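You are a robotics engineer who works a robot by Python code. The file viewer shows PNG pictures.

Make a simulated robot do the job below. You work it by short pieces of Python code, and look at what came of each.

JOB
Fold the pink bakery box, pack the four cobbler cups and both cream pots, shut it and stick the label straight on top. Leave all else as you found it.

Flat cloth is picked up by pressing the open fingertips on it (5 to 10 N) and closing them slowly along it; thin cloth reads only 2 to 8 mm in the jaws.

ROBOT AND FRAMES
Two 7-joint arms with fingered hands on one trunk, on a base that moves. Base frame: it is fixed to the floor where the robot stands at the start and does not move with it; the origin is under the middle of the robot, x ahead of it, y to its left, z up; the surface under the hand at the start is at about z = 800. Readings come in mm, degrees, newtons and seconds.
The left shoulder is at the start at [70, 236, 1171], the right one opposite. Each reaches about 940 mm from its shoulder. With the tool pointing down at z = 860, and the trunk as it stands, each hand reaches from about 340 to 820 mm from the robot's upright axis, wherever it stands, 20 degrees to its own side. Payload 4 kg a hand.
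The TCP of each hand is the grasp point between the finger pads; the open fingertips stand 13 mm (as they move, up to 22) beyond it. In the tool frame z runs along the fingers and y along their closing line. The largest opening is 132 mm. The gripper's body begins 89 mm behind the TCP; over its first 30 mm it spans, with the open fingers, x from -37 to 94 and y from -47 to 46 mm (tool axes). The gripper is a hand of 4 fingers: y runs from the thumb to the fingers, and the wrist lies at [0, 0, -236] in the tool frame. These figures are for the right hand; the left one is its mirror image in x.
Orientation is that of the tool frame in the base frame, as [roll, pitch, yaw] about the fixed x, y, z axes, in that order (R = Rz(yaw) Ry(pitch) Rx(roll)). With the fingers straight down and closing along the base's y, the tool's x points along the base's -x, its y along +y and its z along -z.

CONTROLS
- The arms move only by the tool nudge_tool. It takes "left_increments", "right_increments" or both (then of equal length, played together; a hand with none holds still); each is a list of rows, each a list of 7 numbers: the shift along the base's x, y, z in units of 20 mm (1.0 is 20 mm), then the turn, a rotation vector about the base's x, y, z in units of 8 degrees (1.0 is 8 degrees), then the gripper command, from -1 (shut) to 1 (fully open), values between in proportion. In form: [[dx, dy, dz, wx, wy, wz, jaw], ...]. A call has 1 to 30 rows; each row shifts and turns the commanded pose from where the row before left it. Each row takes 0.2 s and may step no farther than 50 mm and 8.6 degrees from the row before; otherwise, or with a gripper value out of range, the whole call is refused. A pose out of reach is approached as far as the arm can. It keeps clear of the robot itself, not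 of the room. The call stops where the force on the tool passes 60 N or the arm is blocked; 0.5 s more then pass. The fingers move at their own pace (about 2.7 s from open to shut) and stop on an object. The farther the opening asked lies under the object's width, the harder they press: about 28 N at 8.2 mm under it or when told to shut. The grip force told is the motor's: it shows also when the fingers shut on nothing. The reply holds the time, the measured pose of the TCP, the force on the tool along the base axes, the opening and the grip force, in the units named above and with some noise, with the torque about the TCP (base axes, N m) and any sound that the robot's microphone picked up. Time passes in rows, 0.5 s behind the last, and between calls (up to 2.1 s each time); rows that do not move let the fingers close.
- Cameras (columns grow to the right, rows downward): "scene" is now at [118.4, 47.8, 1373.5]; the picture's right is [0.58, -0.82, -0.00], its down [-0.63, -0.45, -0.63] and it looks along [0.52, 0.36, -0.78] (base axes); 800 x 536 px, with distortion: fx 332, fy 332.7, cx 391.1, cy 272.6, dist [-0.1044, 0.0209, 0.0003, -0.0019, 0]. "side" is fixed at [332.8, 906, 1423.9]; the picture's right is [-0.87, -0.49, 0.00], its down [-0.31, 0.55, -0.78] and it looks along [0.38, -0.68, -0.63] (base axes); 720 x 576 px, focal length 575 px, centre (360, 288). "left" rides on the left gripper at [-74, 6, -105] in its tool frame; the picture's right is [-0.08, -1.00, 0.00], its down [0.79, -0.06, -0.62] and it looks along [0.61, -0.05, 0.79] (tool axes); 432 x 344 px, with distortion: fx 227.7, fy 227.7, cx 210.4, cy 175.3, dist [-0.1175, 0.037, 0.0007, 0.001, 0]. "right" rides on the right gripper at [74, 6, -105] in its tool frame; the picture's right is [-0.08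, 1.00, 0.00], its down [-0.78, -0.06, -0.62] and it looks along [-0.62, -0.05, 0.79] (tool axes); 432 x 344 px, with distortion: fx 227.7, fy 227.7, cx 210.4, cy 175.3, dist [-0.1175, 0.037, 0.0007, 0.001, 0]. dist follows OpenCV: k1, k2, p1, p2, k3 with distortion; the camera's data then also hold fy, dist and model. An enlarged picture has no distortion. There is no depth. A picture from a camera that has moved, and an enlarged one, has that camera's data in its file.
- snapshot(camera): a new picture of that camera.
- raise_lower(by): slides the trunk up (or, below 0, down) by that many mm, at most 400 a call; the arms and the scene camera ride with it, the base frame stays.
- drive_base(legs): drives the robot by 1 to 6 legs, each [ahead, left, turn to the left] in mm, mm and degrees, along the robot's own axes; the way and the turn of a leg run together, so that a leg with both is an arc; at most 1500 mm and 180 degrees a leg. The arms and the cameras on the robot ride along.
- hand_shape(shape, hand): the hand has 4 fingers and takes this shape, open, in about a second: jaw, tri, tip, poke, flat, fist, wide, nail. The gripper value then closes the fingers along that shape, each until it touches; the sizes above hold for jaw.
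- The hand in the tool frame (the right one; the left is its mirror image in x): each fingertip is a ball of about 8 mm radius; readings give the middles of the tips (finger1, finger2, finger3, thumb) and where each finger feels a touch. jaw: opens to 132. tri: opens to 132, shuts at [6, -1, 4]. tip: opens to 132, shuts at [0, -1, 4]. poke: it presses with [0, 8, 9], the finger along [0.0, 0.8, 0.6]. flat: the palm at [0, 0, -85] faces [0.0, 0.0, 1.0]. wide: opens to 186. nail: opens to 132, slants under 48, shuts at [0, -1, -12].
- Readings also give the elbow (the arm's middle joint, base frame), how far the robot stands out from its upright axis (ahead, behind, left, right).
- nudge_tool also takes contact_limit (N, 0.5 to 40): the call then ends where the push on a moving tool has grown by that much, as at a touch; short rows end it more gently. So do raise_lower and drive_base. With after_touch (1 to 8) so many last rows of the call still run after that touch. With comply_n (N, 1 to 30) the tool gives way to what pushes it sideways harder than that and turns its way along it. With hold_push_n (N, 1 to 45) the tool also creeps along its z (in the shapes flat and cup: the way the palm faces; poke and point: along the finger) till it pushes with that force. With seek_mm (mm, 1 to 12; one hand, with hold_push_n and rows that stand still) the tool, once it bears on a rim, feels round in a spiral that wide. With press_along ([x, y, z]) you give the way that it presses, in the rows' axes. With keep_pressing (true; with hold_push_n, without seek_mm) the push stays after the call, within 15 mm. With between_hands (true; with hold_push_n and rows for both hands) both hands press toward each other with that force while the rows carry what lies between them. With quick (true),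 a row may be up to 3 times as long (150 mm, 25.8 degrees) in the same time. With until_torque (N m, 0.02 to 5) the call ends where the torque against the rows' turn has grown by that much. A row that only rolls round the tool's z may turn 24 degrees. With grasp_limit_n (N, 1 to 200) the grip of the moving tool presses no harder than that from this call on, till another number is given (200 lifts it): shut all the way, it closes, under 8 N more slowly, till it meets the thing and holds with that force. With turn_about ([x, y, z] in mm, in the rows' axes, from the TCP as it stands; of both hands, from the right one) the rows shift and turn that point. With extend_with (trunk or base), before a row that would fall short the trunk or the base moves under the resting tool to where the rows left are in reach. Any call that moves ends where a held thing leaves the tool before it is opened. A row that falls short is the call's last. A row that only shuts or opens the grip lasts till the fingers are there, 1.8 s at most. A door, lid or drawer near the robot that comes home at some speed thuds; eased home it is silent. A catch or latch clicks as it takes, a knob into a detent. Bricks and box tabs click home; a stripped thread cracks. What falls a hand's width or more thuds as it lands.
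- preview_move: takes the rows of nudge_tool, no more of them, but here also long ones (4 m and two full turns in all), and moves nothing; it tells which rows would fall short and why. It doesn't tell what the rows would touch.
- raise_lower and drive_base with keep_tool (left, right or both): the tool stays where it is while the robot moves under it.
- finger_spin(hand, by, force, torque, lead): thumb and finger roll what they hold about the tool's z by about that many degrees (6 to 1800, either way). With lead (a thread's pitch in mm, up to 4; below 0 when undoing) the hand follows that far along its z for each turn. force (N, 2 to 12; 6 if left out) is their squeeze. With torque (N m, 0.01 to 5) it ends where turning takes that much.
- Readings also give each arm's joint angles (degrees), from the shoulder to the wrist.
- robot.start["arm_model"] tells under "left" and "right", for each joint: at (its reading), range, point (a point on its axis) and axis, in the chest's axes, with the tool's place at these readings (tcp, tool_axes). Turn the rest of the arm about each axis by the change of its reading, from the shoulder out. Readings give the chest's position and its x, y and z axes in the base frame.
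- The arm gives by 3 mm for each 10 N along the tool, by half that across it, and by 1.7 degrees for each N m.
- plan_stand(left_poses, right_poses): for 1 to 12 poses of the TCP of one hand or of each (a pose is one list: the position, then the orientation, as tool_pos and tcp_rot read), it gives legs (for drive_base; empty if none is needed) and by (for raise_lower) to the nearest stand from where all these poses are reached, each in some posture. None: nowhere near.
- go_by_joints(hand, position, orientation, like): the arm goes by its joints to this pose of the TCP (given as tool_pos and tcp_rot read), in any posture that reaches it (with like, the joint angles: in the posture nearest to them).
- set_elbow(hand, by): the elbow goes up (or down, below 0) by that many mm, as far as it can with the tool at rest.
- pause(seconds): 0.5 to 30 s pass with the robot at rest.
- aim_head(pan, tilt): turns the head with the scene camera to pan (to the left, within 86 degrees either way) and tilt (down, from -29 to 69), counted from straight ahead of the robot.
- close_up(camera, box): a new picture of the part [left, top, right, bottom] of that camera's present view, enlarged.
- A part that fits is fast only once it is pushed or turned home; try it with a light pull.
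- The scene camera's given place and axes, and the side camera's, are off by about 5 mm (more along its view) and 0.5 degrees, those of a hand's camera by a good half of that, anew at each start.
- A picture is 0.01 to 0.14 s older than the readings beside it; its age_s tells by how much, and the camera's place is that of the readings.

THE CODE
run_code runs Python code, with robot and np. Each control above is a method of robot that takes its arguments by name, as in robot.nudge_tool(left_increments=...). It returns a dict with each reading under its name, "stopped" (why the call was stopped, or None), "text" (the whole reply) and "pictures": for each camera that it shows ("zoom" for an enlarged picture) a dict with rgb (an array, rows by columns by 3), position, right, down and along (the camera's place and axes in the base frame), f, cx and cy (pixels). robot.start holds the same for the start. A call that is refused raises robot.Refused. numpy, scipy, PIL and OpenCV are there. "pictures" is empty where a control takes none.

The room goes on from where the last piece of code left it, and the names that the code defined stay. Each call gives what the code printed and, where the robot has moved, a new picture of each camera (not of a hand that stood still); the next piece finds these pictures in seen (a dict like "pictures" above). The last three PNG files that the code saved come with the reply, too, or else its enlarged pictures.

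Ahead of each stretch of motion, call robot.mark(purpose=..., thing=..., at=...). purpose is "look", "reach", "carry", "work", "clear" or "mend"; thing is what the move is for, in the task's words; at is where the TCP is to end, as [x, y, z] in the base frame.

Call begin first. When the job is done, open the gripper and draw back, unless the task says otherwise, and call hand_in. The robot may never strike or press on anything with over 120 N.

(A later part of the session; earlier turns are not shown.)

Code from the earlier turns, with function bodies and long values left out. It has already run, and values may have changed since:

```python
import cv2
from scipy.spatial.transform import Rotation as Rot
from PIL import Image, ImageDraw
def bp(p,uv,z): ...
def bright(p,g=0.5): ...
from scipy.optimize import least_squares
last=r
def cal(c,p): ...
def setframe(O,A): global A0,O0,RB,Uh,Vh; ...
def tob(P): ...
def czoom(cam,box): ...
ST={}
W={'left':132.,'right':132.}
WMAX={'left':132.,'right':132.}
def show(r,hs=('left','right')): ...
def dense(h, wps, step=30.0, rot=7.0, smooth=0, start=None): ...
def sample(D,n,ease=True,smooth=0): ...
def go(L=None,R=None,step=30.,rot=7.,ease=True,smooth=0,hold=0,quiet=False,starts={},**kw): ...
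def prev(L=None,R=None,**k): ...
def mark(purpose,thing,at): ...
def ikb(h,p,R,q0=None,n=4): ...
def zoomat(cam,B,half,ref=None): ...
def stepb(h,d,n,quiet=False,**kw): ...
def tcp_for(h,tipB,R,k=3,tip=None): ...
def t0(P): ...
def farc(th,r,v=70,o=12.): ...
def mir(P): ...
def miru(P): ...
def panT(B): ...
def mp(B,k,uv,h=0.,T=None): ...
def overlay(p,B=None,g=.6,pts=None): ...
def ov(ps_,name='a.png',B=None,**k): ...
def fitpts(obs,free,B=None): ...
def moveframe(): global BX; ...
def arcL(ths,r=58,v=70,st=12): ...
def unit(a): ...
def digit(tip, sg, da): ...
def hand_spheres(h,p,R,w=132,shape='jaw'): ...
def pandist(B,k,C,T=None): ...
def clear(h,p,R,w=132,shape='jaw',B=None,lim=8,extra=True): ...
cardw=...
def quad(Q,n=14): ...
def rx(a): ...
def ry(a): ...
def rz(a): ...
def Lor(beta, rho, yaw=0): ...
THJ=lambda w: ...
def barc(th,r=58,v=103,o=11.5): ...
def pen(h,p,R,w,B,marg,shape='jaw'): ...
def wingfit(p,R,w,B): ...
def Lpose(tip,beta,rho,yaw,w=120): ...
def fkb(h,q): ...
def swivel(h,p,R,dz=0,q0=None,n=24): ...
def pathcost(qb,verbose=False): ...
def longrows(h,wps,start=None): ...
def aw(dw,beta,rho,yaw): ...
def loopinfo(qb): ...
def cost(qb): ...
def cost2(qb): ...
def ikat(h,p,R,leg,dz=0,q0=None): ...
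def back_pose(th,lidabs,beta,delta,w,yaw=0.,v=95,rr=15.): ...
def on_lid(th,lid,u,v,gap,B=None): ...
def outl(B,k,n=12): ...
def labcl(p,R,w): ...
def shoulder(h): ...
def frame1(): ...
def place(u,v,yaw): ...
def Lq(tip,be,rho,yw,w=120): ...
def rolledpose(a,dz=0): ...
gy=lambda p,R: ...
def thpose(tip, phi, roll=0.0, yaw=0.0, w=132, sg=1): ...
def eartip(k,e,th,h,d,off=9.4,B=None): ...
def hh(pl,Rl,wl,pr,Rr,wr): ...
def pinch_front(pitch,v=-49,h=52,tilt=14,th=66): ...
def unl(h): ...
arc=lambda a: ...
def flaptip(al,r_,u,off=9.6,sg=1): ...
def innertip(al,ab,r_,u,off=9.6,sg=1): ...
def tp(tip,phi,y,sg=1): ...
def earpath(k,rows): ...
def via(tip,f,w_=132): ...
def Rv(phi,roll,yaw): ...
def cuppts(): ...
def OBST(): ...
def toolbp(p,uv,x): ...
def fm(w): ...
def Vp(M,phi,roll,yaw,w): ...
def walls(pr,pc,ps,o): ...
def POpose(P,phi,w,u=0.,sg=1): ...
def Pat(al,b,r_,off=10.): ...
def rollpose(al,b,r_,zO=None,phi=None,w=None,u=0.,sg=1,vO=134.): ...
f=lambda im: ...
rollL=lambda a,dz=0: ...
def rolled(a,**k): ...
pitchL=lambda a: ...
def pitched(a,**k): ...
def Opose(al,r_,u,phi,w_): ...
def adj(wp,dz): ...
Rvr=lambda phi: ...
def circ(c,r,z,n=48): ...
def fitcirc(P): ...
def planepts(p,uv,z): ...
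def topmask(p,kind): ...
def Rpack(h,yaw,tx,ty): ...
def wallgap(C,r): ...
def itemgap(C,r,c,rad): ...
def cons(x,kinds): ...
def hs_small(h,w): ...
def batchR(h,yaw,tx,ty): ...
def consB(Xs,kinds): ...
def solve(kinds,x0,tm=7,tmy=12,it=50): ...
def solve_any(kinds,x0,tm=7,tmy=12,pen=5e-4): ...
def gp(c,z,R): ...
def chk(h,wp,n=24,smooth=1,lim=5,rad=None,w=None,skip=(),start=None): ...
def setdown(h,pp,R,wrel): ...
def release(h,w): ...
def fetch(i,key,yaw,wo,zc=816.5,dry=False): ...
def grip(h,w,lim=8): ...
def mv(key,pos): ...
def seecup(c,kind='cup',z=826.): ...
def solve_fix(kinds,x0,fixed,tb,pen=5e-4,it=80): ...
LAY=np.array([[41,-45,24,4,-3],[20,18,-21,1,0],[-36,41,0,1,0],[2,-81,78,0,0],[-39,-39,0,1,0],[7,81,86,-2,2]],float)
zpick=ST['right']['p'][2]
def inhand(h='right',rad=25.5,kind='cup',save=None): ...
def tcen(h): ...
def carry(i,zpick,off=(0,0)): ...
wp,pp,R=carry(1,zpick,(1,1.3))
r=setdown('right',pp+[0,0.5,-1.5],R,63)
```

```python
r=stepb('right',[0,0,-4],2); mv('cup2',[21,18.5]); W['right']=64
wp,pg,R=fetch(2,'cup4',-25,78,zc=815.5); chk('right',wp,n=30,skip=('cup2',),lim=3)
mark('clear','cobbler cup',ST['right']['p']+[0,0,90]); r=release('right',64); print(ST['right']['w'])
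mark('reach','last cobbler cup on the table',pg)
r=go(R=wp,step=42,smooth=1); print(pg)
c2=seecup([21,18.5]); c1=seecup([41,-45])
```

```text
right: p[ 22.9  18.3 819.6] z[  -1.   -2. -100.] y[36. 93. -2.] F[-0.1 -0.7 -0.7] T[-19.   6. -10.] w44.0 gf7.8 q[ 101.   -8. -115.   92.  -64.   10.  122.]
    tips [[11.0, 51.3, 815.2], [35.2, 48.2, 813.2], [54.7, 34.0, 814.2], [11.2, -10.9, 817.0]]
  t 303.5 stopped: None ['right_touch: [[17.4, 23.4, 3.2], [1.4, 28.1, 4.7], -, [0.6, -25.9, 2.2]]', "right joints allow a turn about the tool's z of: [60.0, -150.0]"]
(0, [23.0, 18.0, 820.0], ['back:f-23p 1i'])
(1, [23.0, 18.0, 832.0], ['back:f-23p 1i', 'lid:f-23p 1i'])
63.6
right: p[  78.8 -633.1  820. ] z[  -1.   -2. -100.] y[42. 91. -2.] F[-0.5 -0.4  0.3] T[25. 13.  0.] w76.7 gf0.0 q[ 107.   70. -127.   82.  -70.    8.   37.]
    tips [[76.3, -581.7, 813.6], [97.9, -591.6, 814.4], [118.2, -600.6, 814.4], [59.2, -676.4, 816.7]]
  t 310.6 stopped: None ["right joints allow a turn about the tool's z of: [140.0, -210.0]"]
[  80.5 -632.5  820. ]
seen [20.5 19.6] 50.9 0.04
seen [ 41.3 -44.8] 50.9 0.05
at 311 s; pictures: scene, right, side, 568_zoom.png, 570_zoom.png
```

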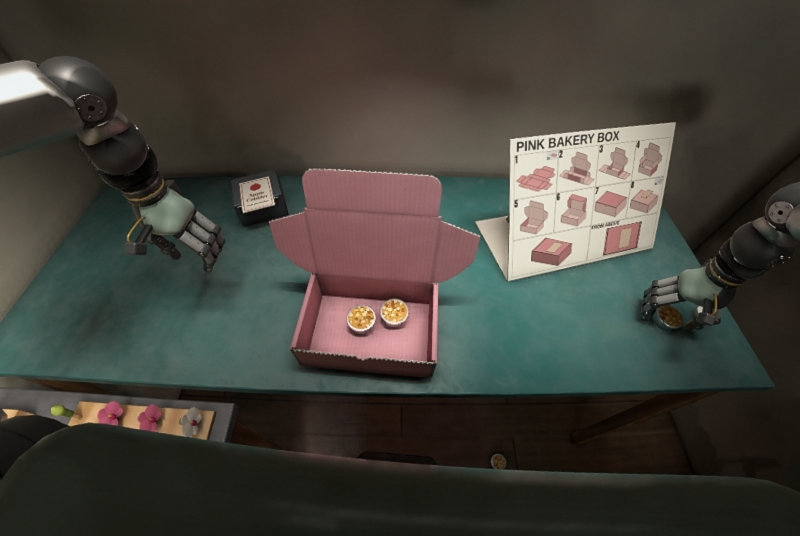

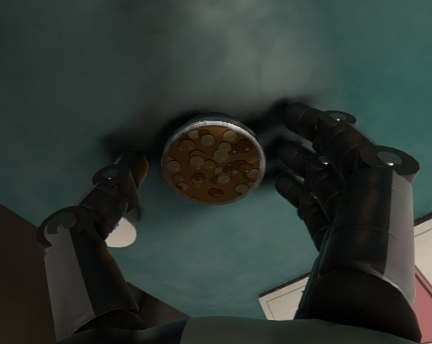

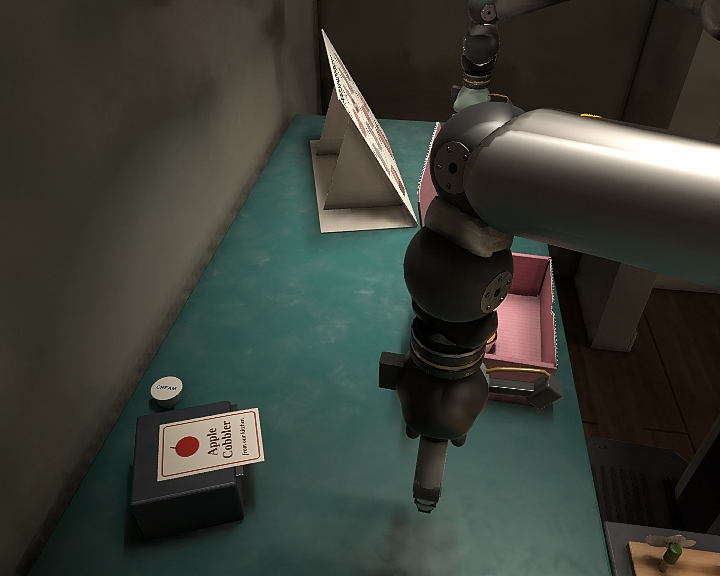

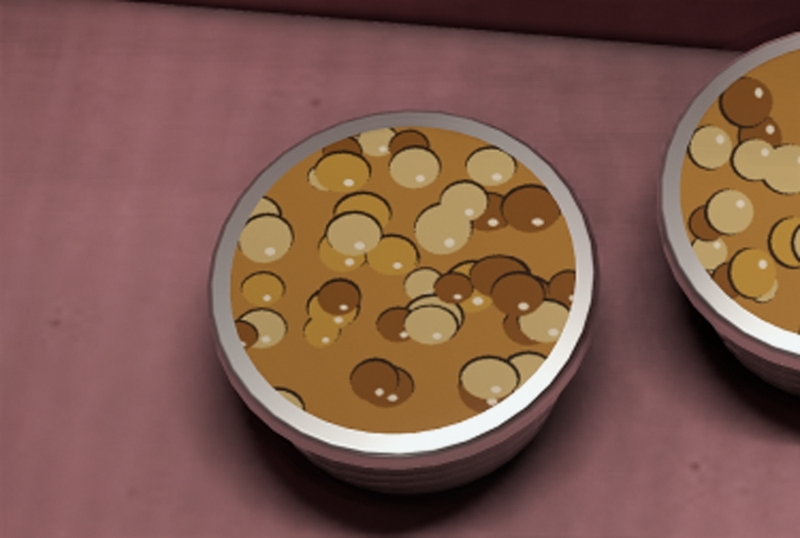

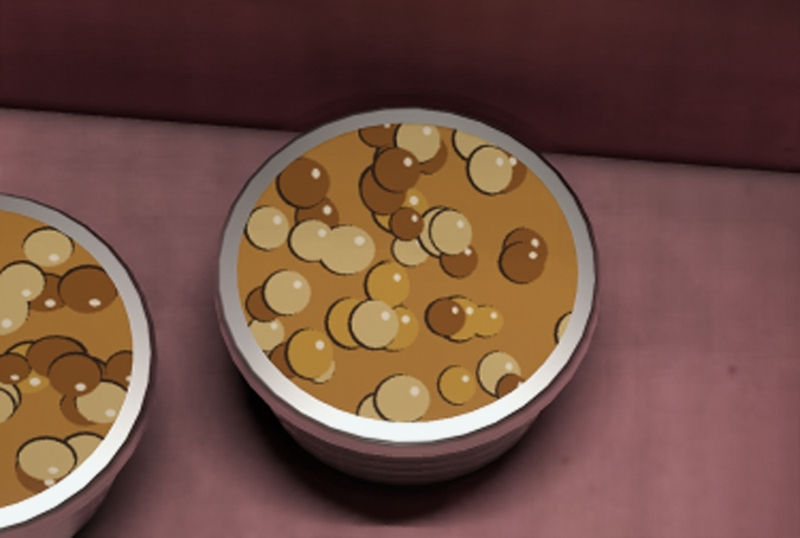

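```python
mv('cup2',c2); mv('cup1',c1)
r=grip('right',30,4); zpick=ST['right']['p'][2]
LAY[2]=[-38,41.5,0,1,0]
mark('carry','last cobbler cup on the table',gp(LAY[2],816,R))
r=go(R=[(ST['right']['p']+[0,0,14],None,None)],step=7,ease=False,hold=1)
```

```text
right: p[  78.8 -633.2  819.8] z[  -1.   -2. -100.] y[42. 91. -2.] F[ 0.1 -0.  -0.5] T[12.  7.  0.] w48.1 gf4.2 q[ 107.   70. -127.   82.  -70.    8.   37.]
    tips [[70.3, -596.4, 814.3], [93.4, -601.3, 813.8], [111.8, -615.6, 814.3], [64.3, -664.4, 816.6]]
  t 311.9 stopped: None ['left_mean force: [-0.02, 0.0, 0.15]', 'right_mean force: [-0.01, 0.02, 0.08]', 'right_touch: [-, [0.0, 29.5, 4.1], -, [1.4, -27.2, 1.6]]', "right joints allow a turn about the tool's z of: [140.0, -210.0]"]
right: p[  79.6 -632.7  834.8] z[  -1.   -1. -100.] y[42. 91. -2.] F[ 0.2  0.9 -1.1] T[15. 16. 10.] w46.9 gf3.8 q[ 108.   70. -126.   82.  -73.    8.   36.]
    tips [[70.9, -596.9, 830.0], [94.1, -600.8, 828.8], [112.6, -616.2, 829.2], [65.7, -663.8, 831.5]]
  t 312.7 stopped: None ['right_touch: [-, [-0.6, 28.3, 3.7], -, [1.5, -26.8, 0.5]]', "right joints allow a turn about the tool's z of: [140.0, -210.0]"]
at 313 s; pictures: scene, right, side
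```

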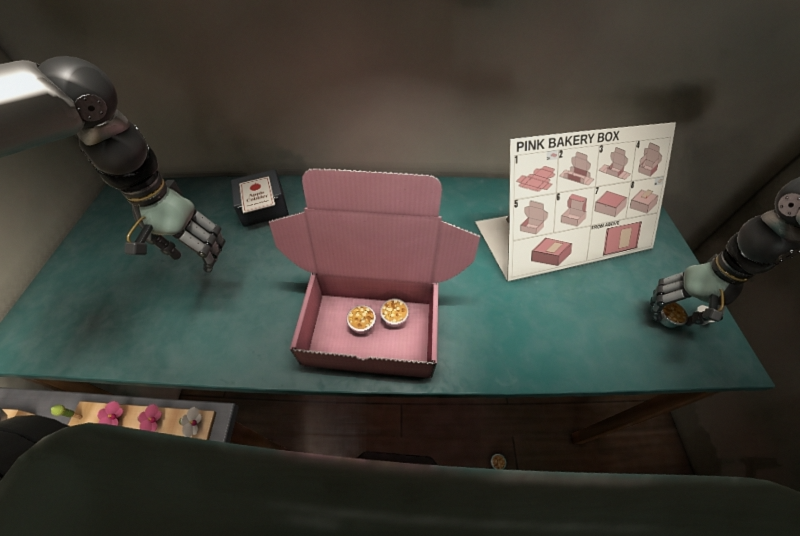

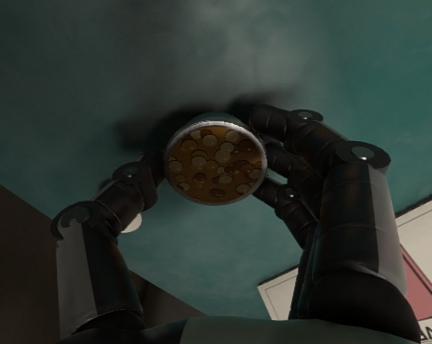

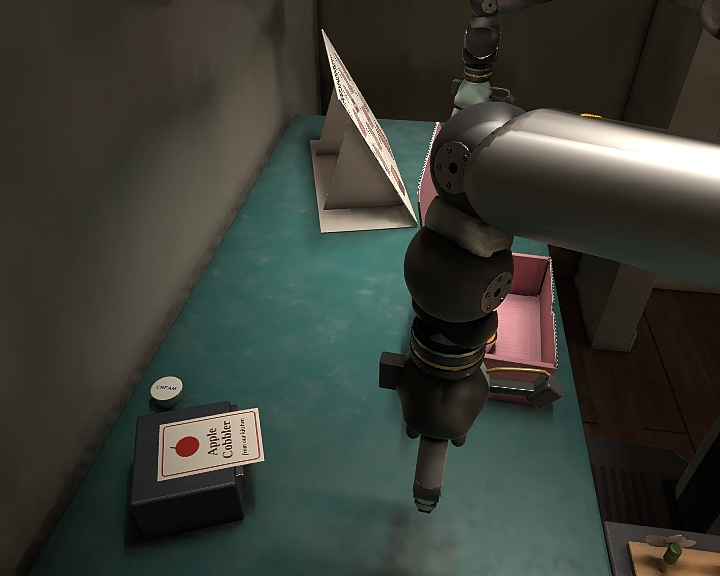

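```python
wp,pp,R=carry(2,zpick,(0.3,0.8)); chk('right',wp,rad=28.5,w=56,skip=('cup4','table'))
r=go(R=wp,step=33,smooth=1); print(pp)
```

```text
right: p[-39.1  40.5 854.1] z[  -0.   -2. -100.] y[  0. 100.  -2.] F[ 0.7 -0.1 -0.9] T[-7. 12. 20.] w46.7 gf4.1 q[ 105.  -10. -110.  101.  -66.   10.  112.]
    tips [[-61.8, 69.5, 849.4], [-38.9, 75.5, 848.1], [-15.8, 69.1, 848.5], [-38.9, 6.5, 850.8]]
  t 319.1 stopped: None ['right_touch: [-, [-1.0, 28.4, 3.9], -, [-0.2, -26.9, 0.2]]', "right joints allow a turn about the tool's z of: [60.0, -150.0]"]
[-37.7  40.7 822.5]
at 319 s; pictures: scene, right, side
```

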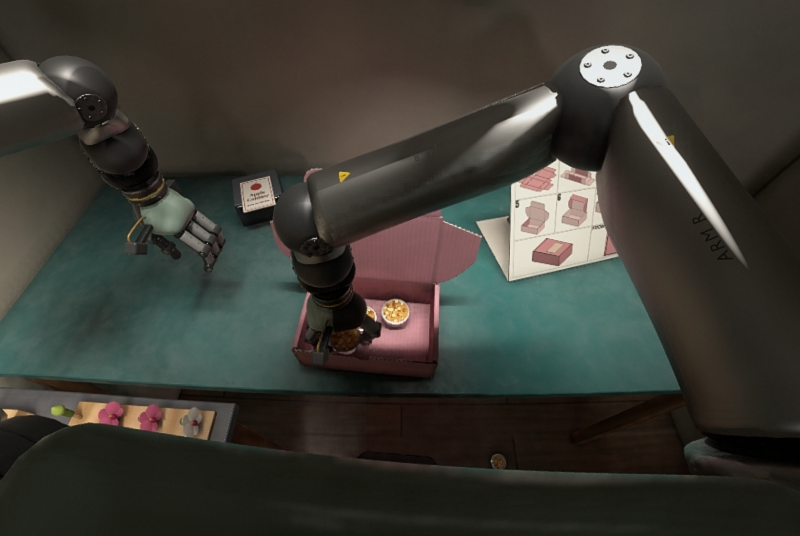

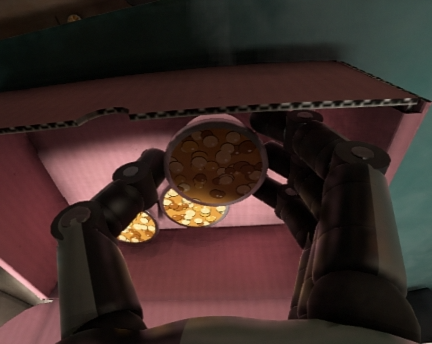

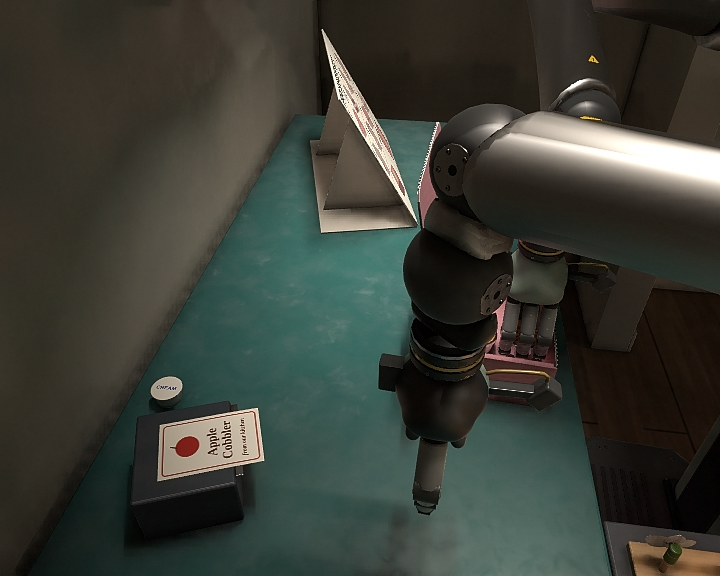

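```python
r=setdown('right',np.array([-38.8,40,821.8]),R,62)
s=ST['right']; print(s['p'],s['F'])
if np.linalg.norm(s['F'])<3:
    mv('cup4',s['p']); W['right']=62
    wp,pg,R=fetch(3,'cream1',35,62,zc=815.); chk('right',wp,n=30,skip=('cup4',),lim=2)
    prev(R=wp,step=42,smooth=1)
    mark('clear','cobbler cup',ST['right']['p']+[0,0,90]); r=release('right',62); print(ST['right']['w'])
    mark('reach','right cream pot',pg)
    r=go(R=wp,step=44,smooth=1); print(pg)
    c2=seecup([21,18.5]); c1=seecup([41,-45]); c4=seecup([-38,41])
    Image.fromarray(bright(czoom('scene',[280,260,450,385]),.7)).save('a.png')
```

```text
down [-37.6  39.9 821.1] [1.  0.1 0.9] None []
[-37.6  39.9 821.1] [1.  0.1 0.9]
every row is in reach
right fingertips at the last pose, as now bent (base frame): [[741.0, -423.0, 814.0], [751.0, -402.0, 813.0], [770.0, -387.0, 814.0], [805.0, -444.0, 815.0]]
62.0
right: p[  91.1 -731.2  819.5] z[   0.   -0. -100.] y[-58.  82.  -1.] F[ 0.5  0.4 -0.4] T[-10.   3. -20.] w63.5 gf0.2 q[ 101.   65. -128.   57.  -69.   18.  -41.]
    tips [[48.7, -712.1, 814.2], [68.2, -698.6, 814.1], [86.3, -684.9, 813.6], [115.0, -764.3, 816.0]]
  t 327.4 stopped: None ["right joints allow a turn about the tool's z of: [220.0, -130.0]"]
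[  92.9 -726.1  819.5]
seen [20.5 19.6] 50.9 0.05
seen [ 41.3 -44.8] 50.9 0.05
seen [-36.6  39.5] 50.4 0.23
at 327 s; pictures: scene, right, side, a.png
```

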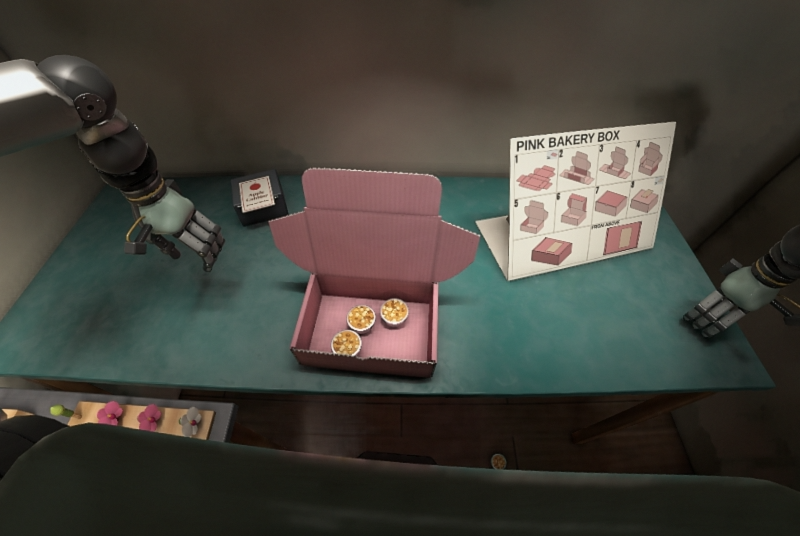

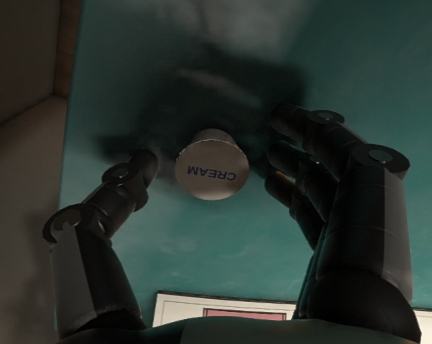

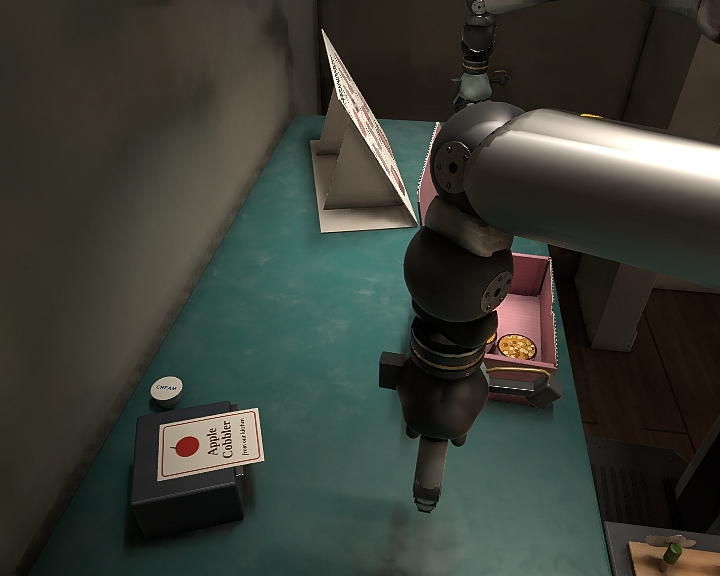

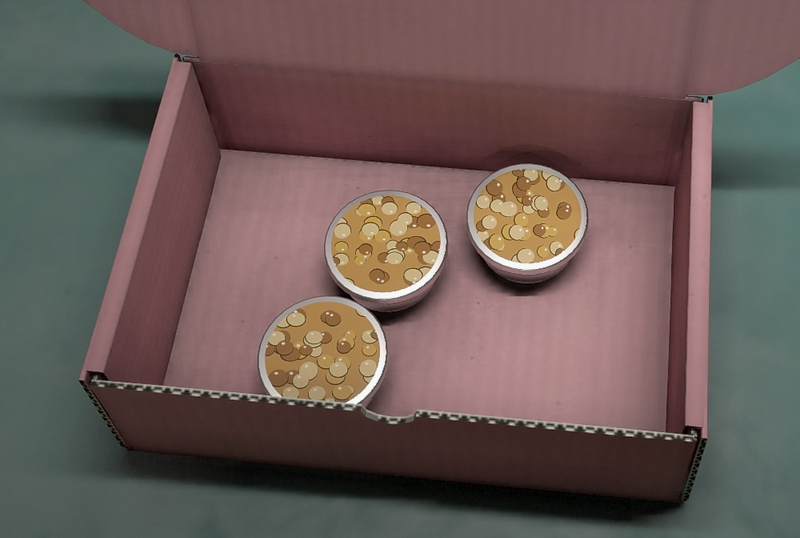

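```python
mv('cup4',c4)
r=grip('right',16,4); zpick=ST['right']['p'][2]
mark('carry','right cream pot',gp(LAY[3],816,R))
r=go(R=[(ST['right']['p']+[0,0,14],None,None)],step=7,ease=False,hold=1)
```

```text
right: p[  91.5 -728.5  820.7] z[   0.   -0. -100.] y[-58.  82.  -1.] F[-0.3  0.6 -0.7] T[-19.   6.  10.] w30.2 gf3.7 q[ 102.   66. -128.   58.  -69.   18.  -40.]
    tips [[61.5, -726.4, 816.8], [76.6, -706.6, 814.8], [98.9, -698.8, 815.1], [105.4, -748.5, 816.5]]
  t 329.6 stopped: None ['left_mean force: [0.04, -0.02, -0.02]', 'right_mean force: [-0.1, -0.09, 0.12]', 'right_touch: [-, [-1.9, 20.8, 4.7], [-18.0, 15.0, 3.5], [-1.0, -18.0, 2.6]]', "right joints allow a turn about the tool's z of: [220.0, -140.0]"]
right: p[  91.8 -727.1  833.4] z[   0.   -0. -100.] y[-58.  82.  -1.] F[ 0.7 -0.9  0.1] T[  4. -22.  40.] w30.2 gf4.1 q[ 104.   66. -127.   58.  -71.   17.  -41.]
    tips [[61.8, -724.9, 829.5], [77.0, -705.1, 827.5], [99.3, -697.4, 827.8], [105.8, -747.1, 829.2]]
  t 330.4 stopped: None ['right_touch: [-, [-1.7, 20.9, 3.7], [-16.9, 14.9, 3.5], [-0.5, -18.1, 2.0]]', "right joints allow a turn about the tool's z of: [220.0, -130.0]"]
at 330 s; pictures: scene, right, side
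```

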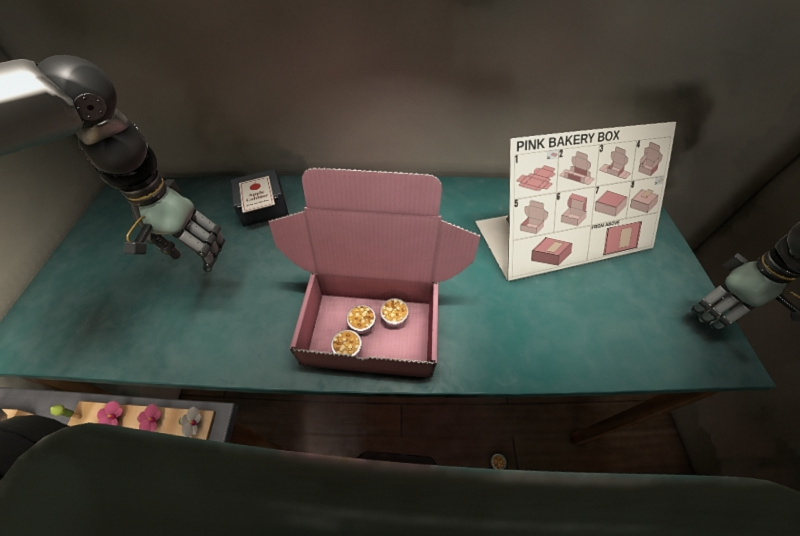

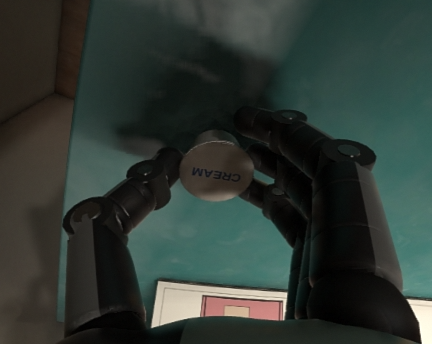

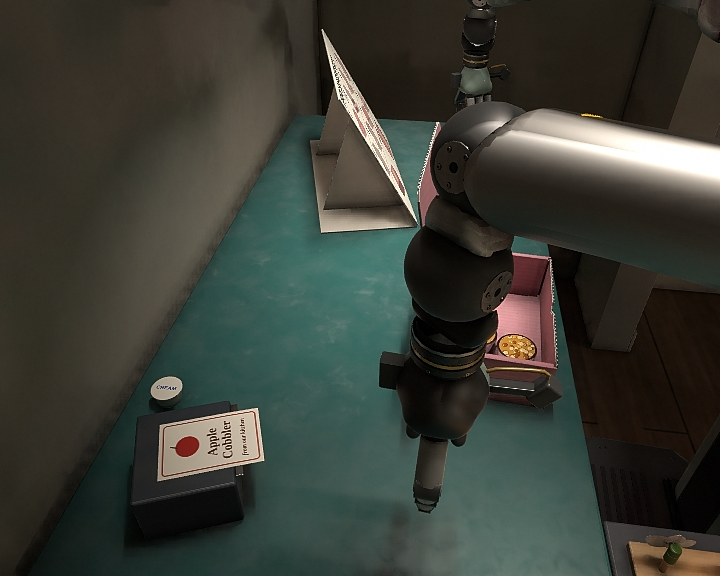

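```python
LAY[3]=[0,-80.5,78,0,0]
wp,pp,R=carry(3,zpick,(0,0))
wp[1]=(wp[1][0],Rpack('right',65,0,0),None); wp[2]=(wp[2][0],R,None); wp[3]=(np.array([2,-120,932]),R,None)
chk('right',wp,rad=20.7,w=40,skip=('cream1','table'),lim=3); prev(R=wp,step=36,smooth=1)
r=go(R=wp,step=36,smooth=1); print(pp)
```

```text
every row is in reach
right fingertips at the last pose, as now bent (base frame): [[483.0, 144.0, 851.0], [475.0, 166.0, 849.0], [479.0, 190.0, 850.0], [526.0, 171.0, 851.0]]
right: p[  59.8 -561.7  863.7] z[   0.   -1. -100.] y[-72.  70.  -1.] F[ 0.6  0.  -0.6] T[  7. -12.   0.] w19.2 gf3.0 q[ 111.   73. -121.   99.  -79.    4.  -21.]
    tips [[31.0, -565.7, 858.6], [46.8, -549.4, 858.0], [63.0, -532.3, 858.4], [73.6, -575.4, 860.1]]
  t 332.3 stopped: stopped in row 8 (right hand): the held thing left the tool; the commanded pose is now the measured one ["right joints allow a turn about the tool's z of: [190.0, -150.0]", 'stopped in row 8 (right hand): the held thing left the tool; the commanded pose is now the measured one']
[  0.  -80.5 823.4]
at 332 s; pictures: scene, right, side
```

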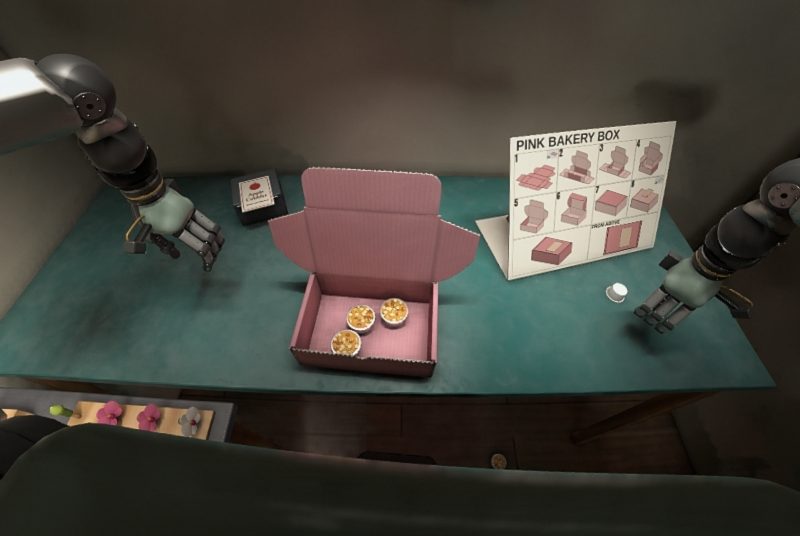

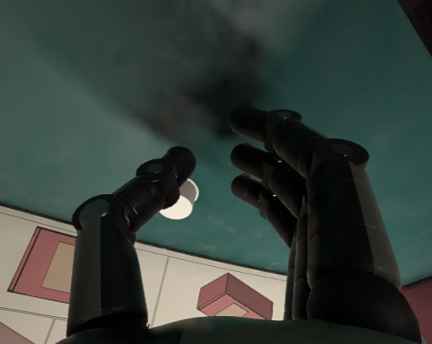

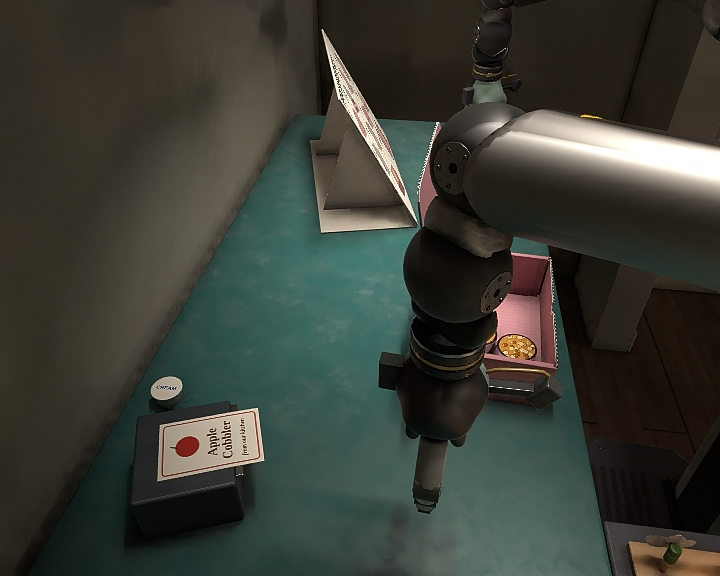

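```python
p0_=cal('scene',robot.snapshot(camera='scene')['pictures']['scene'])
g0=tob(bp(p0_,(616,292),812)); print(g0)
a=zoomat('scene',g0,22); b=zoomat('right',g0,40)
Image.fromarray(np.hstack([f(a['rgb']),f(b['rgb'])])).save('a.png')
```

```text
[ 136.6 -532.5  812. ]
at 332 s; pictures: a.png
```

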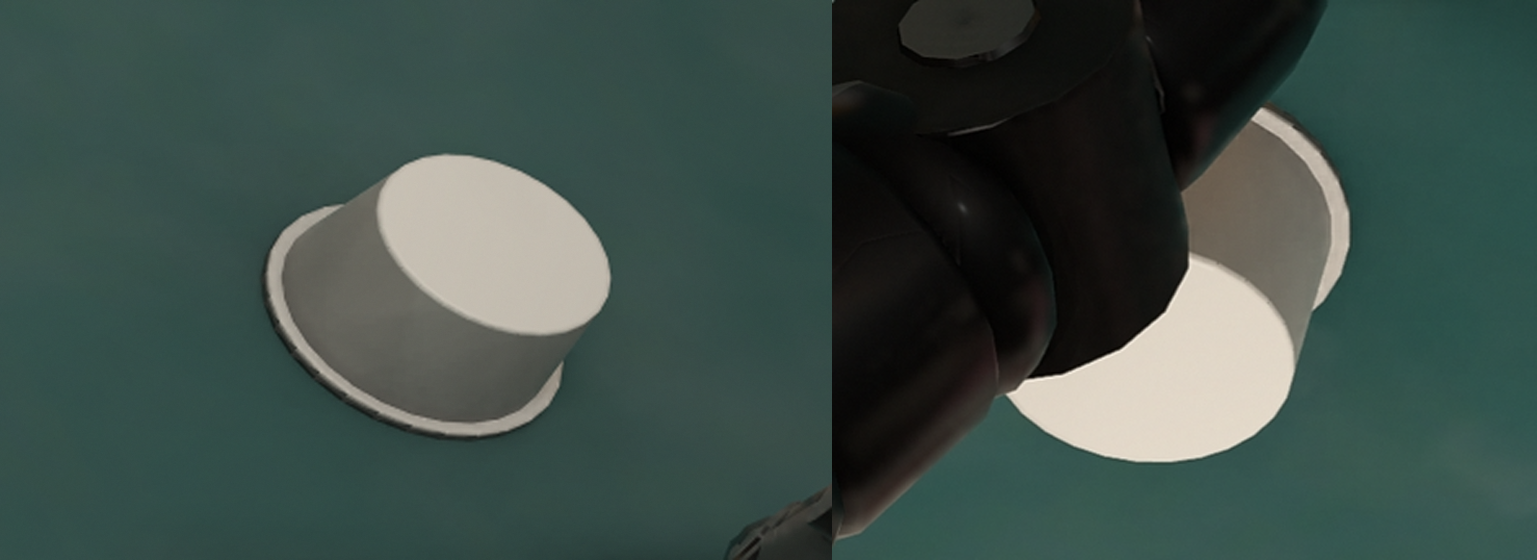

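```python
c_,r_,e=fitcirc(tob(planepts(a,np.array([[450,154],[378,208],[440,300],[540,334],[610,278],[545,190]])*a['rgb'].shape[0]/560,822.5))); print('narrow end',c_,2*r_,e)
c2_,r_,e=fitcirc(tob(planepts(a,np.array([[335,205],[265,270],[310,360],[400,425],[470,437],[560,385]])*a['rgb'].shape[0]/560,800.3))); print('rim',c2_,2*r_,e)
POT=(c_+c2_)/2+[.5,1.]; mv('cream1',POT)
Rsw=lambda psi,s: rz(psi)@Rvr(90)@ry(s)
for psi in (-150,-130,-110,-90,-70,90,120,150,180):
    o=[]; q=ST['right']['q']
    for s in (0,35,65,35,0,-37):
        R=Rsw(psi,s); e,q=ikb('right',gp(POT,812,R),R,q,1); o.append((s,round(e),q.round(0).astype(int).tolist()))
    print(psi,o[2],o[4],o[5])
print([j['range'] for j in robot.start['arm_model']['right']['joints']] if 'joints' in robot.start['arm_model']['right'] else robot.start['arm_model']['right'])
```

```text
narrow end [ 137.6 -536.5] 31.705681728570536 0.22382058478922762
rim [ 138.4 -537.7] 42.229977157130776 0.2519644293823167
-150 (65, 39, [78, 74, -147, 77, 52, 26, -172]) (0, 12, [115, 50, -147, 87, -54, 16, -172]) (-37, 54, [101, 25, -147, 65, -77, 26, -172])
-130 (65, 0, [6, 76, -32, 78, -21, 45, 136]) (0, 0, [96, 58, -113, 80, -73, 6, 153]) (-37, 5, [95, 19, -147, 52, -84, 25, 155])
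-110 (65, 0, [60, 65, -89, 48, -46, 72, 107]) (0, 0, [97, 58, -115, 80, -72, 7, 133]) (-37, 0, [99, 25, -142, 69, -82, 8, 151])
-90 (65, 0, [65, 47, -118, 19, -3, 104, 134]) (0, 120, [69, 36, -147, 2, 36, 99, 172]) (-37, 238, [69, 38, -147, 2, 41, 97, 172])
-70 (65, 30, [67, 40, -131, 10, 0, 113, 126]) (0, 105, [69, 36, -147, 2, 57, 101, 172]) (-37, 226, [70, 39, -147, 2, 66, 100, 172])
90 (65, 39, [95, 18, -147, 78, -84, -13, -26]) (0, 0, [99, 58, -118, 81, -71, 8, -66]) (-37, 0, [91, 56, -124, 52, -62, 57, -88])
120 (65, 22, [96, 27, -147, 100, -84, -44, -30]) (0, 0, [99, 58, -119, 81, -70, 8, -96]) (-37, 20, [91, 37, -147, 36, -68, 75, -120])
150 (65, 9, [88, 66, -147, 116, 39, -71, -172]) (0, 0, [100, 57, -120, 81, -70, 9, -125]) (-37, 44, [91, 29, -147, 34, -84, 63, -155])
180 (65, 48, [98, 83, -147, 111, 18, -27, -172]) (0, 0, [103, 57, -124, 82, -68, 10, -154]) (-37, 45, [94, 25, -147, 42, -84, 47, -172])
{'at': [117.0, 0.52, -105.86, 72.77, -83.66, 30.2, 70.17], 'range': [[-66.0, 170.0], [-23.0, 147.0], [-147.0, 147.0], [2.0, 144.0], [-84.0, 84.0], [-115.0, 115.0], [-172.0, 172.0]], 'point': [[66.4, -164.4, 0.2], [66.4, -237.6, 0.1], [159.1, -238.7, 47.6], [379.6, -210.9, 151.2], [514.3, 36.6, 141.5], [551.8, 23.3, 73.8], [552.1, 23.5, 18.8]], 'axis': [[0.0, -1.0, -0.0018], [0.4567, 0.0016, -0.8896], [0.8896, -0.0099, 0.4567], [-0.4371, 0.2717, 0.8574], [0.8104, -0.2945, 0.5065], [0.3395, 0.9406, 0.0037], [0.005, 0.0022, -1.0]], 'slides': [False, False, False, False, False, False, False], 'tcp': [553.0, 23.8, -162.5], 'tool_axes': [[-1.0, 0.0003, -0.005], [0.0003, 1.0, 0.0022], [0.005, 0.0022, -1.0]]}
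at 332 s; pictures: none, as the robot has not moved
```

```python
mark('mend','overturned cream pot',np.r_[POT,812])
r=robot.hand_shape(shape='tip',hand='right'); WMAX['right']=132.; W['right']=132.; show(r,['right']); print(ST['right']['tips'])
s_=cal('side',robot.snapshot(camera='side')['pictures']['side'])
for uv in ((593,349),(632,351),(634,340),(560,290),(660,287),(720,292)): print(uv,tob(bp(s_,uv,0.)))
p0_=cal('scene',robot.snapshot(camera='scene')['pictures']['scene'])
for uv in ((774,386),(682,237),(690,465),(673,405)): print(uv,tob(bp(p0_,uv,799.3)),tob(bp(p0_,uv,0.)))
print(tob(bp(p0_,(577,440),0.)))
```

```text
right: p[  60.3 -560.4  862.8] z[   0.   -1. -100.] y[-72.  70.  -1.] F[0.2 0.1 0.3] T[-26.  18.  20.] w132.0 gf0.0 q[ 111.   73. -121.   99.  -79.    4.  -21.]
    tips [[-27.1, -506.7, 870.9], [8.6, -510.0, 857.1], [6.0, -475.4, 870.9], [111.4, -610.0, 857.3]]
  t 333.2 stopped: None []
[[ 22.6 100.1  -8.6]
 [ -0.1  72.3   5.2]
 [-22.9  98.2  -8.9]
 [ -0.2 -71.1   6. ]]
(593, 349) [-428.  -885.5    0. ]
(632, 351) [-558.9 -904.4   -0. ]
(634, 340) [-573.6 -963.2    0. ]
(560, 290) [ -331.9 -1195.6     0. ]
(660, 287) [ -716.9 -1299.6     0. ]
(720, 292) [ -939.4 -1317.      0. ]
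(774, 386) [ -55.1 -823.9  799.3] [  246.4 -1818.7     0. ]
(682, 237) [ 342.4 -794.3  799.3] [ 1167.6 -1750.1     0. ]
(690, 465) [-205.8 -580.2  799.3] [ -102.9 -1253.9     0. ]
(673, 405) [-103.4 -585.7  799.3] [  134.5 -1266.6     0. ]
[ -25.3 -793.2    0. ]
at 333 s; pictures: scene, right, side
```

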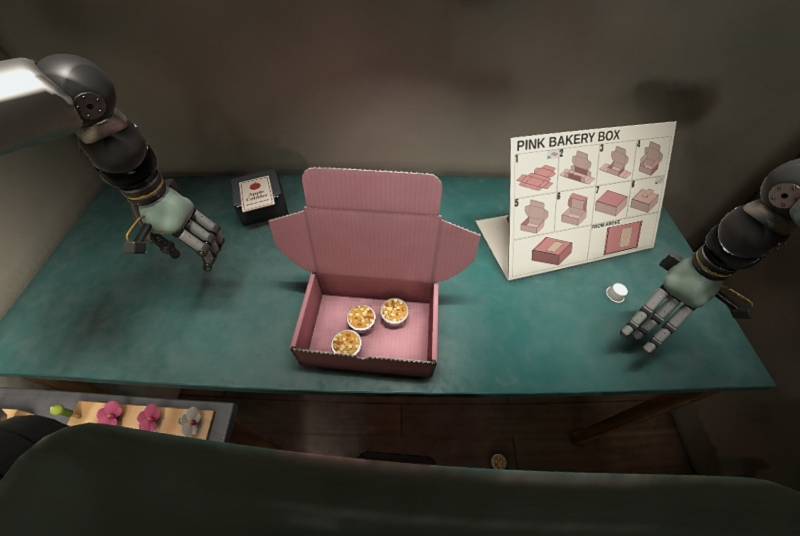

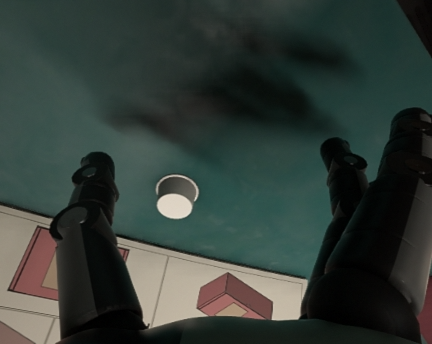

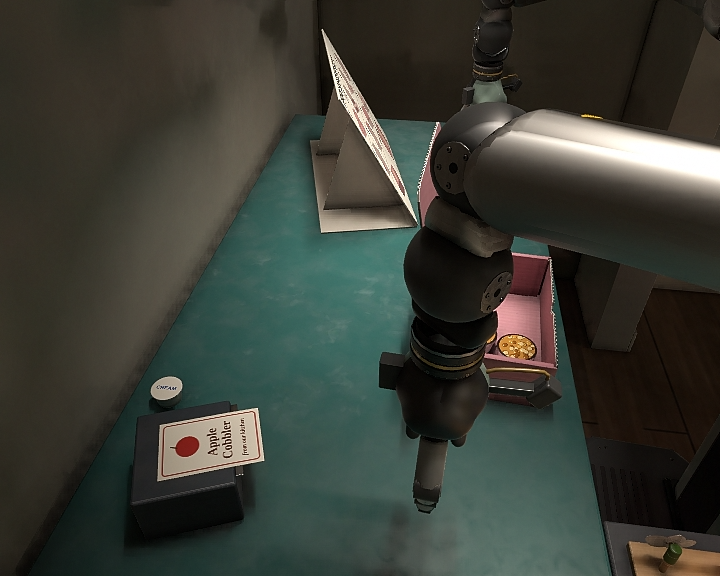

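```python
def Rsw(psi,s,beta=5.): return rz(psi)@Rvr(90)@rx(-beta)@ry(s)
def tipsph(p,R,w):
    C,r_,nm=hand_spheres('right',np.zeros(3),np.eye(3),w); r_=np.array(r_,float); keep=[i for i,n in enumerate(nm) if not n.startswith(('f-23','f+23'))]
    ex=[[sx,y,z] for sx in (-23,23) for y,z in ((100,-9),(88,-28),(72,-52),(50,-72))]+[[94,6,-110],[84,6,-92],[-58,-18,-111],[-58,18,-111]]
    C=np.vstack([C[keep],ex]); r_=np.r_[r_[keep],[9.5]*8,[1]*4]; nm=[nm[i] for i in keep]+['spare']*8+['camc']*2+['sbox']*2
    return p+C@R.T,r_,nm
def tipchk(p,R,w):
    C,r_,nm=tipsph(p,R,w); d=C[:,2]-r_-799.3; o={}
    for n,x in zip(nm,d): o[n]=min(o.get(n,99),round(x,1))
    card=tob(quad(cardw,30)); dc=(np.linalg.norm(C[:,None]-card[None],axis=2)-r_[:,None]).min()
    return {k:float(v) for k,v in o.items() if v<14},round(dc)
print(Rsw(90,0)[:,1])
for s,z in ((40,813),(35,813),(-50,819),(-55,819),(30,818),(-45,813)): 
    R=Rsw(95,s); print(s,z,tipchk(gp(POT,z,R),R,55))
for psi in (60,75,90,105):
  for P in (POT,np.array([120,-480.]),np.array([110,-600.])):
    o=[]
    for seq in ((0,20,30,40),(0,-30,-45,-55)):
        q=ST['right']['q']
        for s in seq:
            R=Rsw(psi,s); e,q=ikb('right',gp(P,815,R),R,q,1); o.append((s,round(e),q.round(0).astype(int).tolist()))
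    print(psi,P,o[2],o[3],o[7])
```

```text
[-1.   0.   0.1]
40 813 ({'f+0d': 8.4, 'thd': 1.3, 'spare': 8.5}, 35)
35 813 ({'f+0d': 8.4, 'thd': 1.3, 'spare': 10.8}, 37)
-50 819 ({'thd': 7.3, 'spare': 10.0}, 50)
-55 819 ({'thd': 7.2, 'cam': 5.5, 'spare': 7.9, 'camc': 5.8}, 50)
30 818 ({'f+0d': 13.4, 'thd': 6.4}, 41)
-45 813 ({'f+0d': 8.4, 'thd': 1.3, 'spare': 6.2}, 48)
60 [ 138.5 -536.1] (30, 0, [100, 25, -145, 61, -80, 23, -32]) (40, 8, [96, 19, -147, 56, -84, 21, -32]) (-55, 0, [53, 75, -75, 68, -42, 51, -54])
60 [ 120. -480.] (30, 0, [103, 22, -145, 72, -78, 24, -20]) (40, 5, [98, 15, -147, 65, -84, 24, -23]) (-55, 0, [35, 79, -58, 84, -36, 41, -46])
60 [ 110. -600.] (30, 0, [101, 35, -143, 65, -80, 15, -36]) (40, 1, [97, 26, -147, 58, -84, 17, -36]) (-55, 0, [62, 75, -89, 57, -46, 62, -62])
75 [ 138.5 -536.1] (30, 0, [103, 29, -141, 73, -78, 10, -37]) (40, 0, [100, 20, -147, 69, -81, 12, -34]) (-55, 0, [78, 62, -113, 49, -48, 71, -70])
75 [ 120. -480.] (30, 0, [105, 25, -143, 82, -77, 13, -27]) (40, 0, [102, 16, -147, 76, -81, 15, -25]) (-55, 0, [68, 70, -93, 68, -50, 56, -65])
75 [ 110. -600.] (30, 0, [103, 40, -139, 76, -79, 3, -43]) (40, 0, [101, 31, -145, 74, -81, 3, -38]) (-55, 0, [80, 62, -127, 40, -34, 84, -64])
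90 [ 138.5 -536.1] (30, 0, [104, 35, -138, 83, -77, -1, -45]) (40, 0, [103, 26, -144, 82, -79, -2, -38]) (-55, 0, [82, 52, -137, 39, -13, 90, -50])
90 [ 120. -480.] (30, 0, [107, 29, -141, 91, -76, 2, -34]) (40, 0, [105, 19, -146, 89, -78, 3, -28]) (-55, 0, [85, 55, -126, 52, -51, 76, -79])
90 [ 110. -600.] (30, 0, [104, 46, -136, 86, -78, -8, -52]) (40, 0, [103, 38, -142, 86, -80, -11, -43]) (-55, 0, [68, 51, -129, 17, 4, 105, -40])
105 [ 138.5 -536.1] (30, 0, [105, 41, -134, 92, -76, -12, -56]) (40, 0, [104, 33, -141, 93, -78, -16, -46]) (-55, 5, [70, 39, -137, 10, 0, 110, -48])
105 [ 120. -480.] (30, 0, [107, 34, -138, 99, -75, -9, -44]) (40, 0, [106, 24, -145, 99, -77, -10, -34]) (-55, 0, [88, 45, -147, 44, -24, 91, -67])
105 [ 110. -600.] (30, 0, [104, 53, -131, 94, -77, -19, -64]) (40, 0, [104, 46, -138, 96, -79, -25, -53]) (-55, 18, [70, 44, -140, 10, 0, 111, -53])
at 333 s; pictures: none, as the robot has not moved
```

```python
hz=zoomat('right',np.r_[POT,812],36); Image.fromarray(bright(hz,.7)).save('a.png')
h_=cv2.GaussianBlur(hz['rgb'],(0,0),1).astype(int); m=(h_.sum(2)>0.9*np.percentile(h_.sum(2),97)).astype(np.uint8); m=cv2.morphologyEx(m,cv2.MORPH_OPEN,np.ones((25,25),np.uint8))
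q=max(cv2.findContours(m,cv2.RETR_EXTERNAL,cv2.CHAIN_APPROX_NONE)[0],key=cv2.contourArea); print(fitcirc(tob(planepts(hz,q[:,0],822.5))),POT)
PSI=80; Ra=Rsw(PSI,40,3); pg=gp(POT+[0,.5],812.8,Ra)
wp=[(pg+[-12,8,48],Rsw(PSI-5,33,3),70),(pg+[0,6,22],Ra,60,18),(pg,Ra,58,10)]
p_,R_,w_=sample(dense('right',wp),12,True,1)
for i in range(0,13,2): print(p_[i].round(0),tipchk(p_[i],R_[i].as_matrix(),w_[i]))
prev(R=wp,smooth=1)
```

```text
(array([ 139.5, -534.8]), np.float64(15.627639414763571), np.float64(0.08470698551520663)) [ 138.5 -536.1]
[  60. -560.  863.] ({}, 145)
[  75. -553.  863.] ({}, 127)
[  95. -542.  864.] ({}, 107)
[ 114. -532.  864.] ({}, 87)
[ 132. -526.  853.] ({}, 58)
[ 139. -529.  830.] ({}, 40)
[ 139. -533.  816.] ({'f+0d': 7.1, 'thd': 2.3, 'spare': 4.8}, 34)
every row is in reach
right fingertips at the last pose, as now bent (base frame): [[670.0, -248.0, 843.0], [694.0, -237.0, 815.0], [663.0, -212.0, 814.0], [836.0, -220.0, 808.0]]
at 333 s; pictures: scene, side, a.png
```

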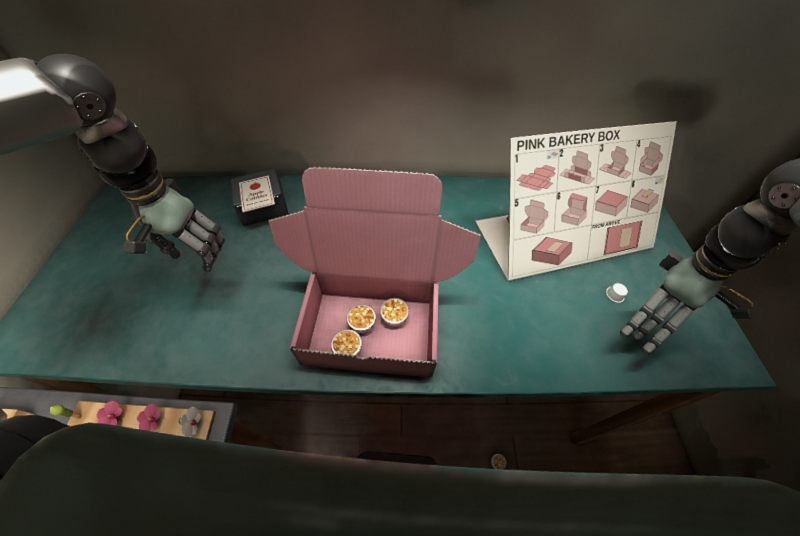

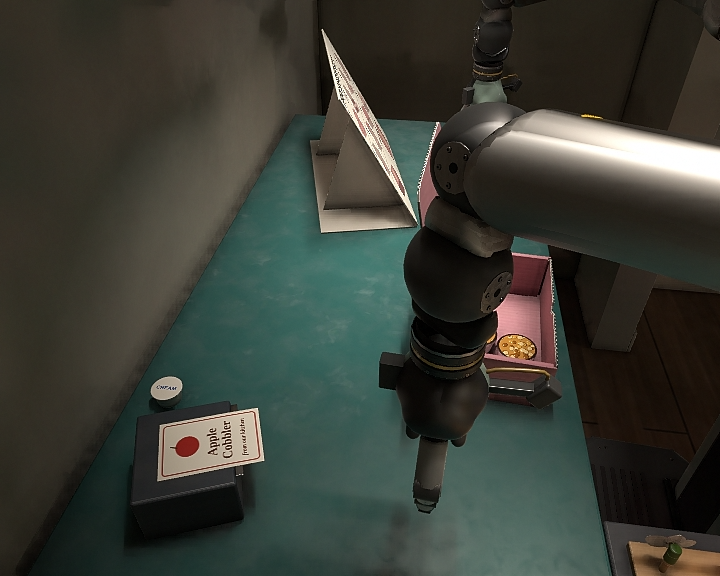

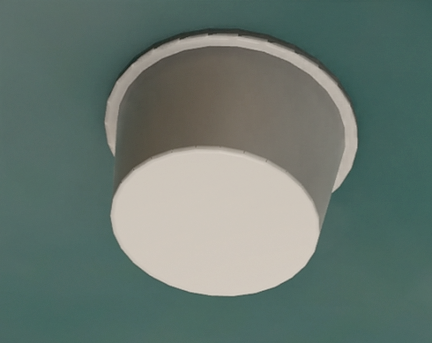

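```python
wp[-1]=(pg+[0,0,1.2],Ra,58,10)
r=go(R=wp,smooth=1,hold=1); print(pg); print(ST['right']['p']+ST['right']['R']@[0,0,4.5])
```

```text
right: p[ 139.8 -534.2  817.5] z[-15. -62. -77.] y[-98.  17.   6.] F[-0.3  0.8 -0.7] T[  7. -12.   0.] w58.4 gf0.0 q[ 101.   25. -143.   75.  -81.    3.  -34.]
    tips [[39.6, -526.7, 847.1], [102.3, -531.6, 815.8], [43.4, -491.7, 817.1], [177.4, -543.7, 812.3]]
  t 336.8 stopped: None ["right joints allow a turn about the tool's z of: [200.0, -140.0]"]
[ 139.2 -532.8  816.2]
[ 139.1 -537.   814. ]
at 337 s; pictures: scene, right, side
```

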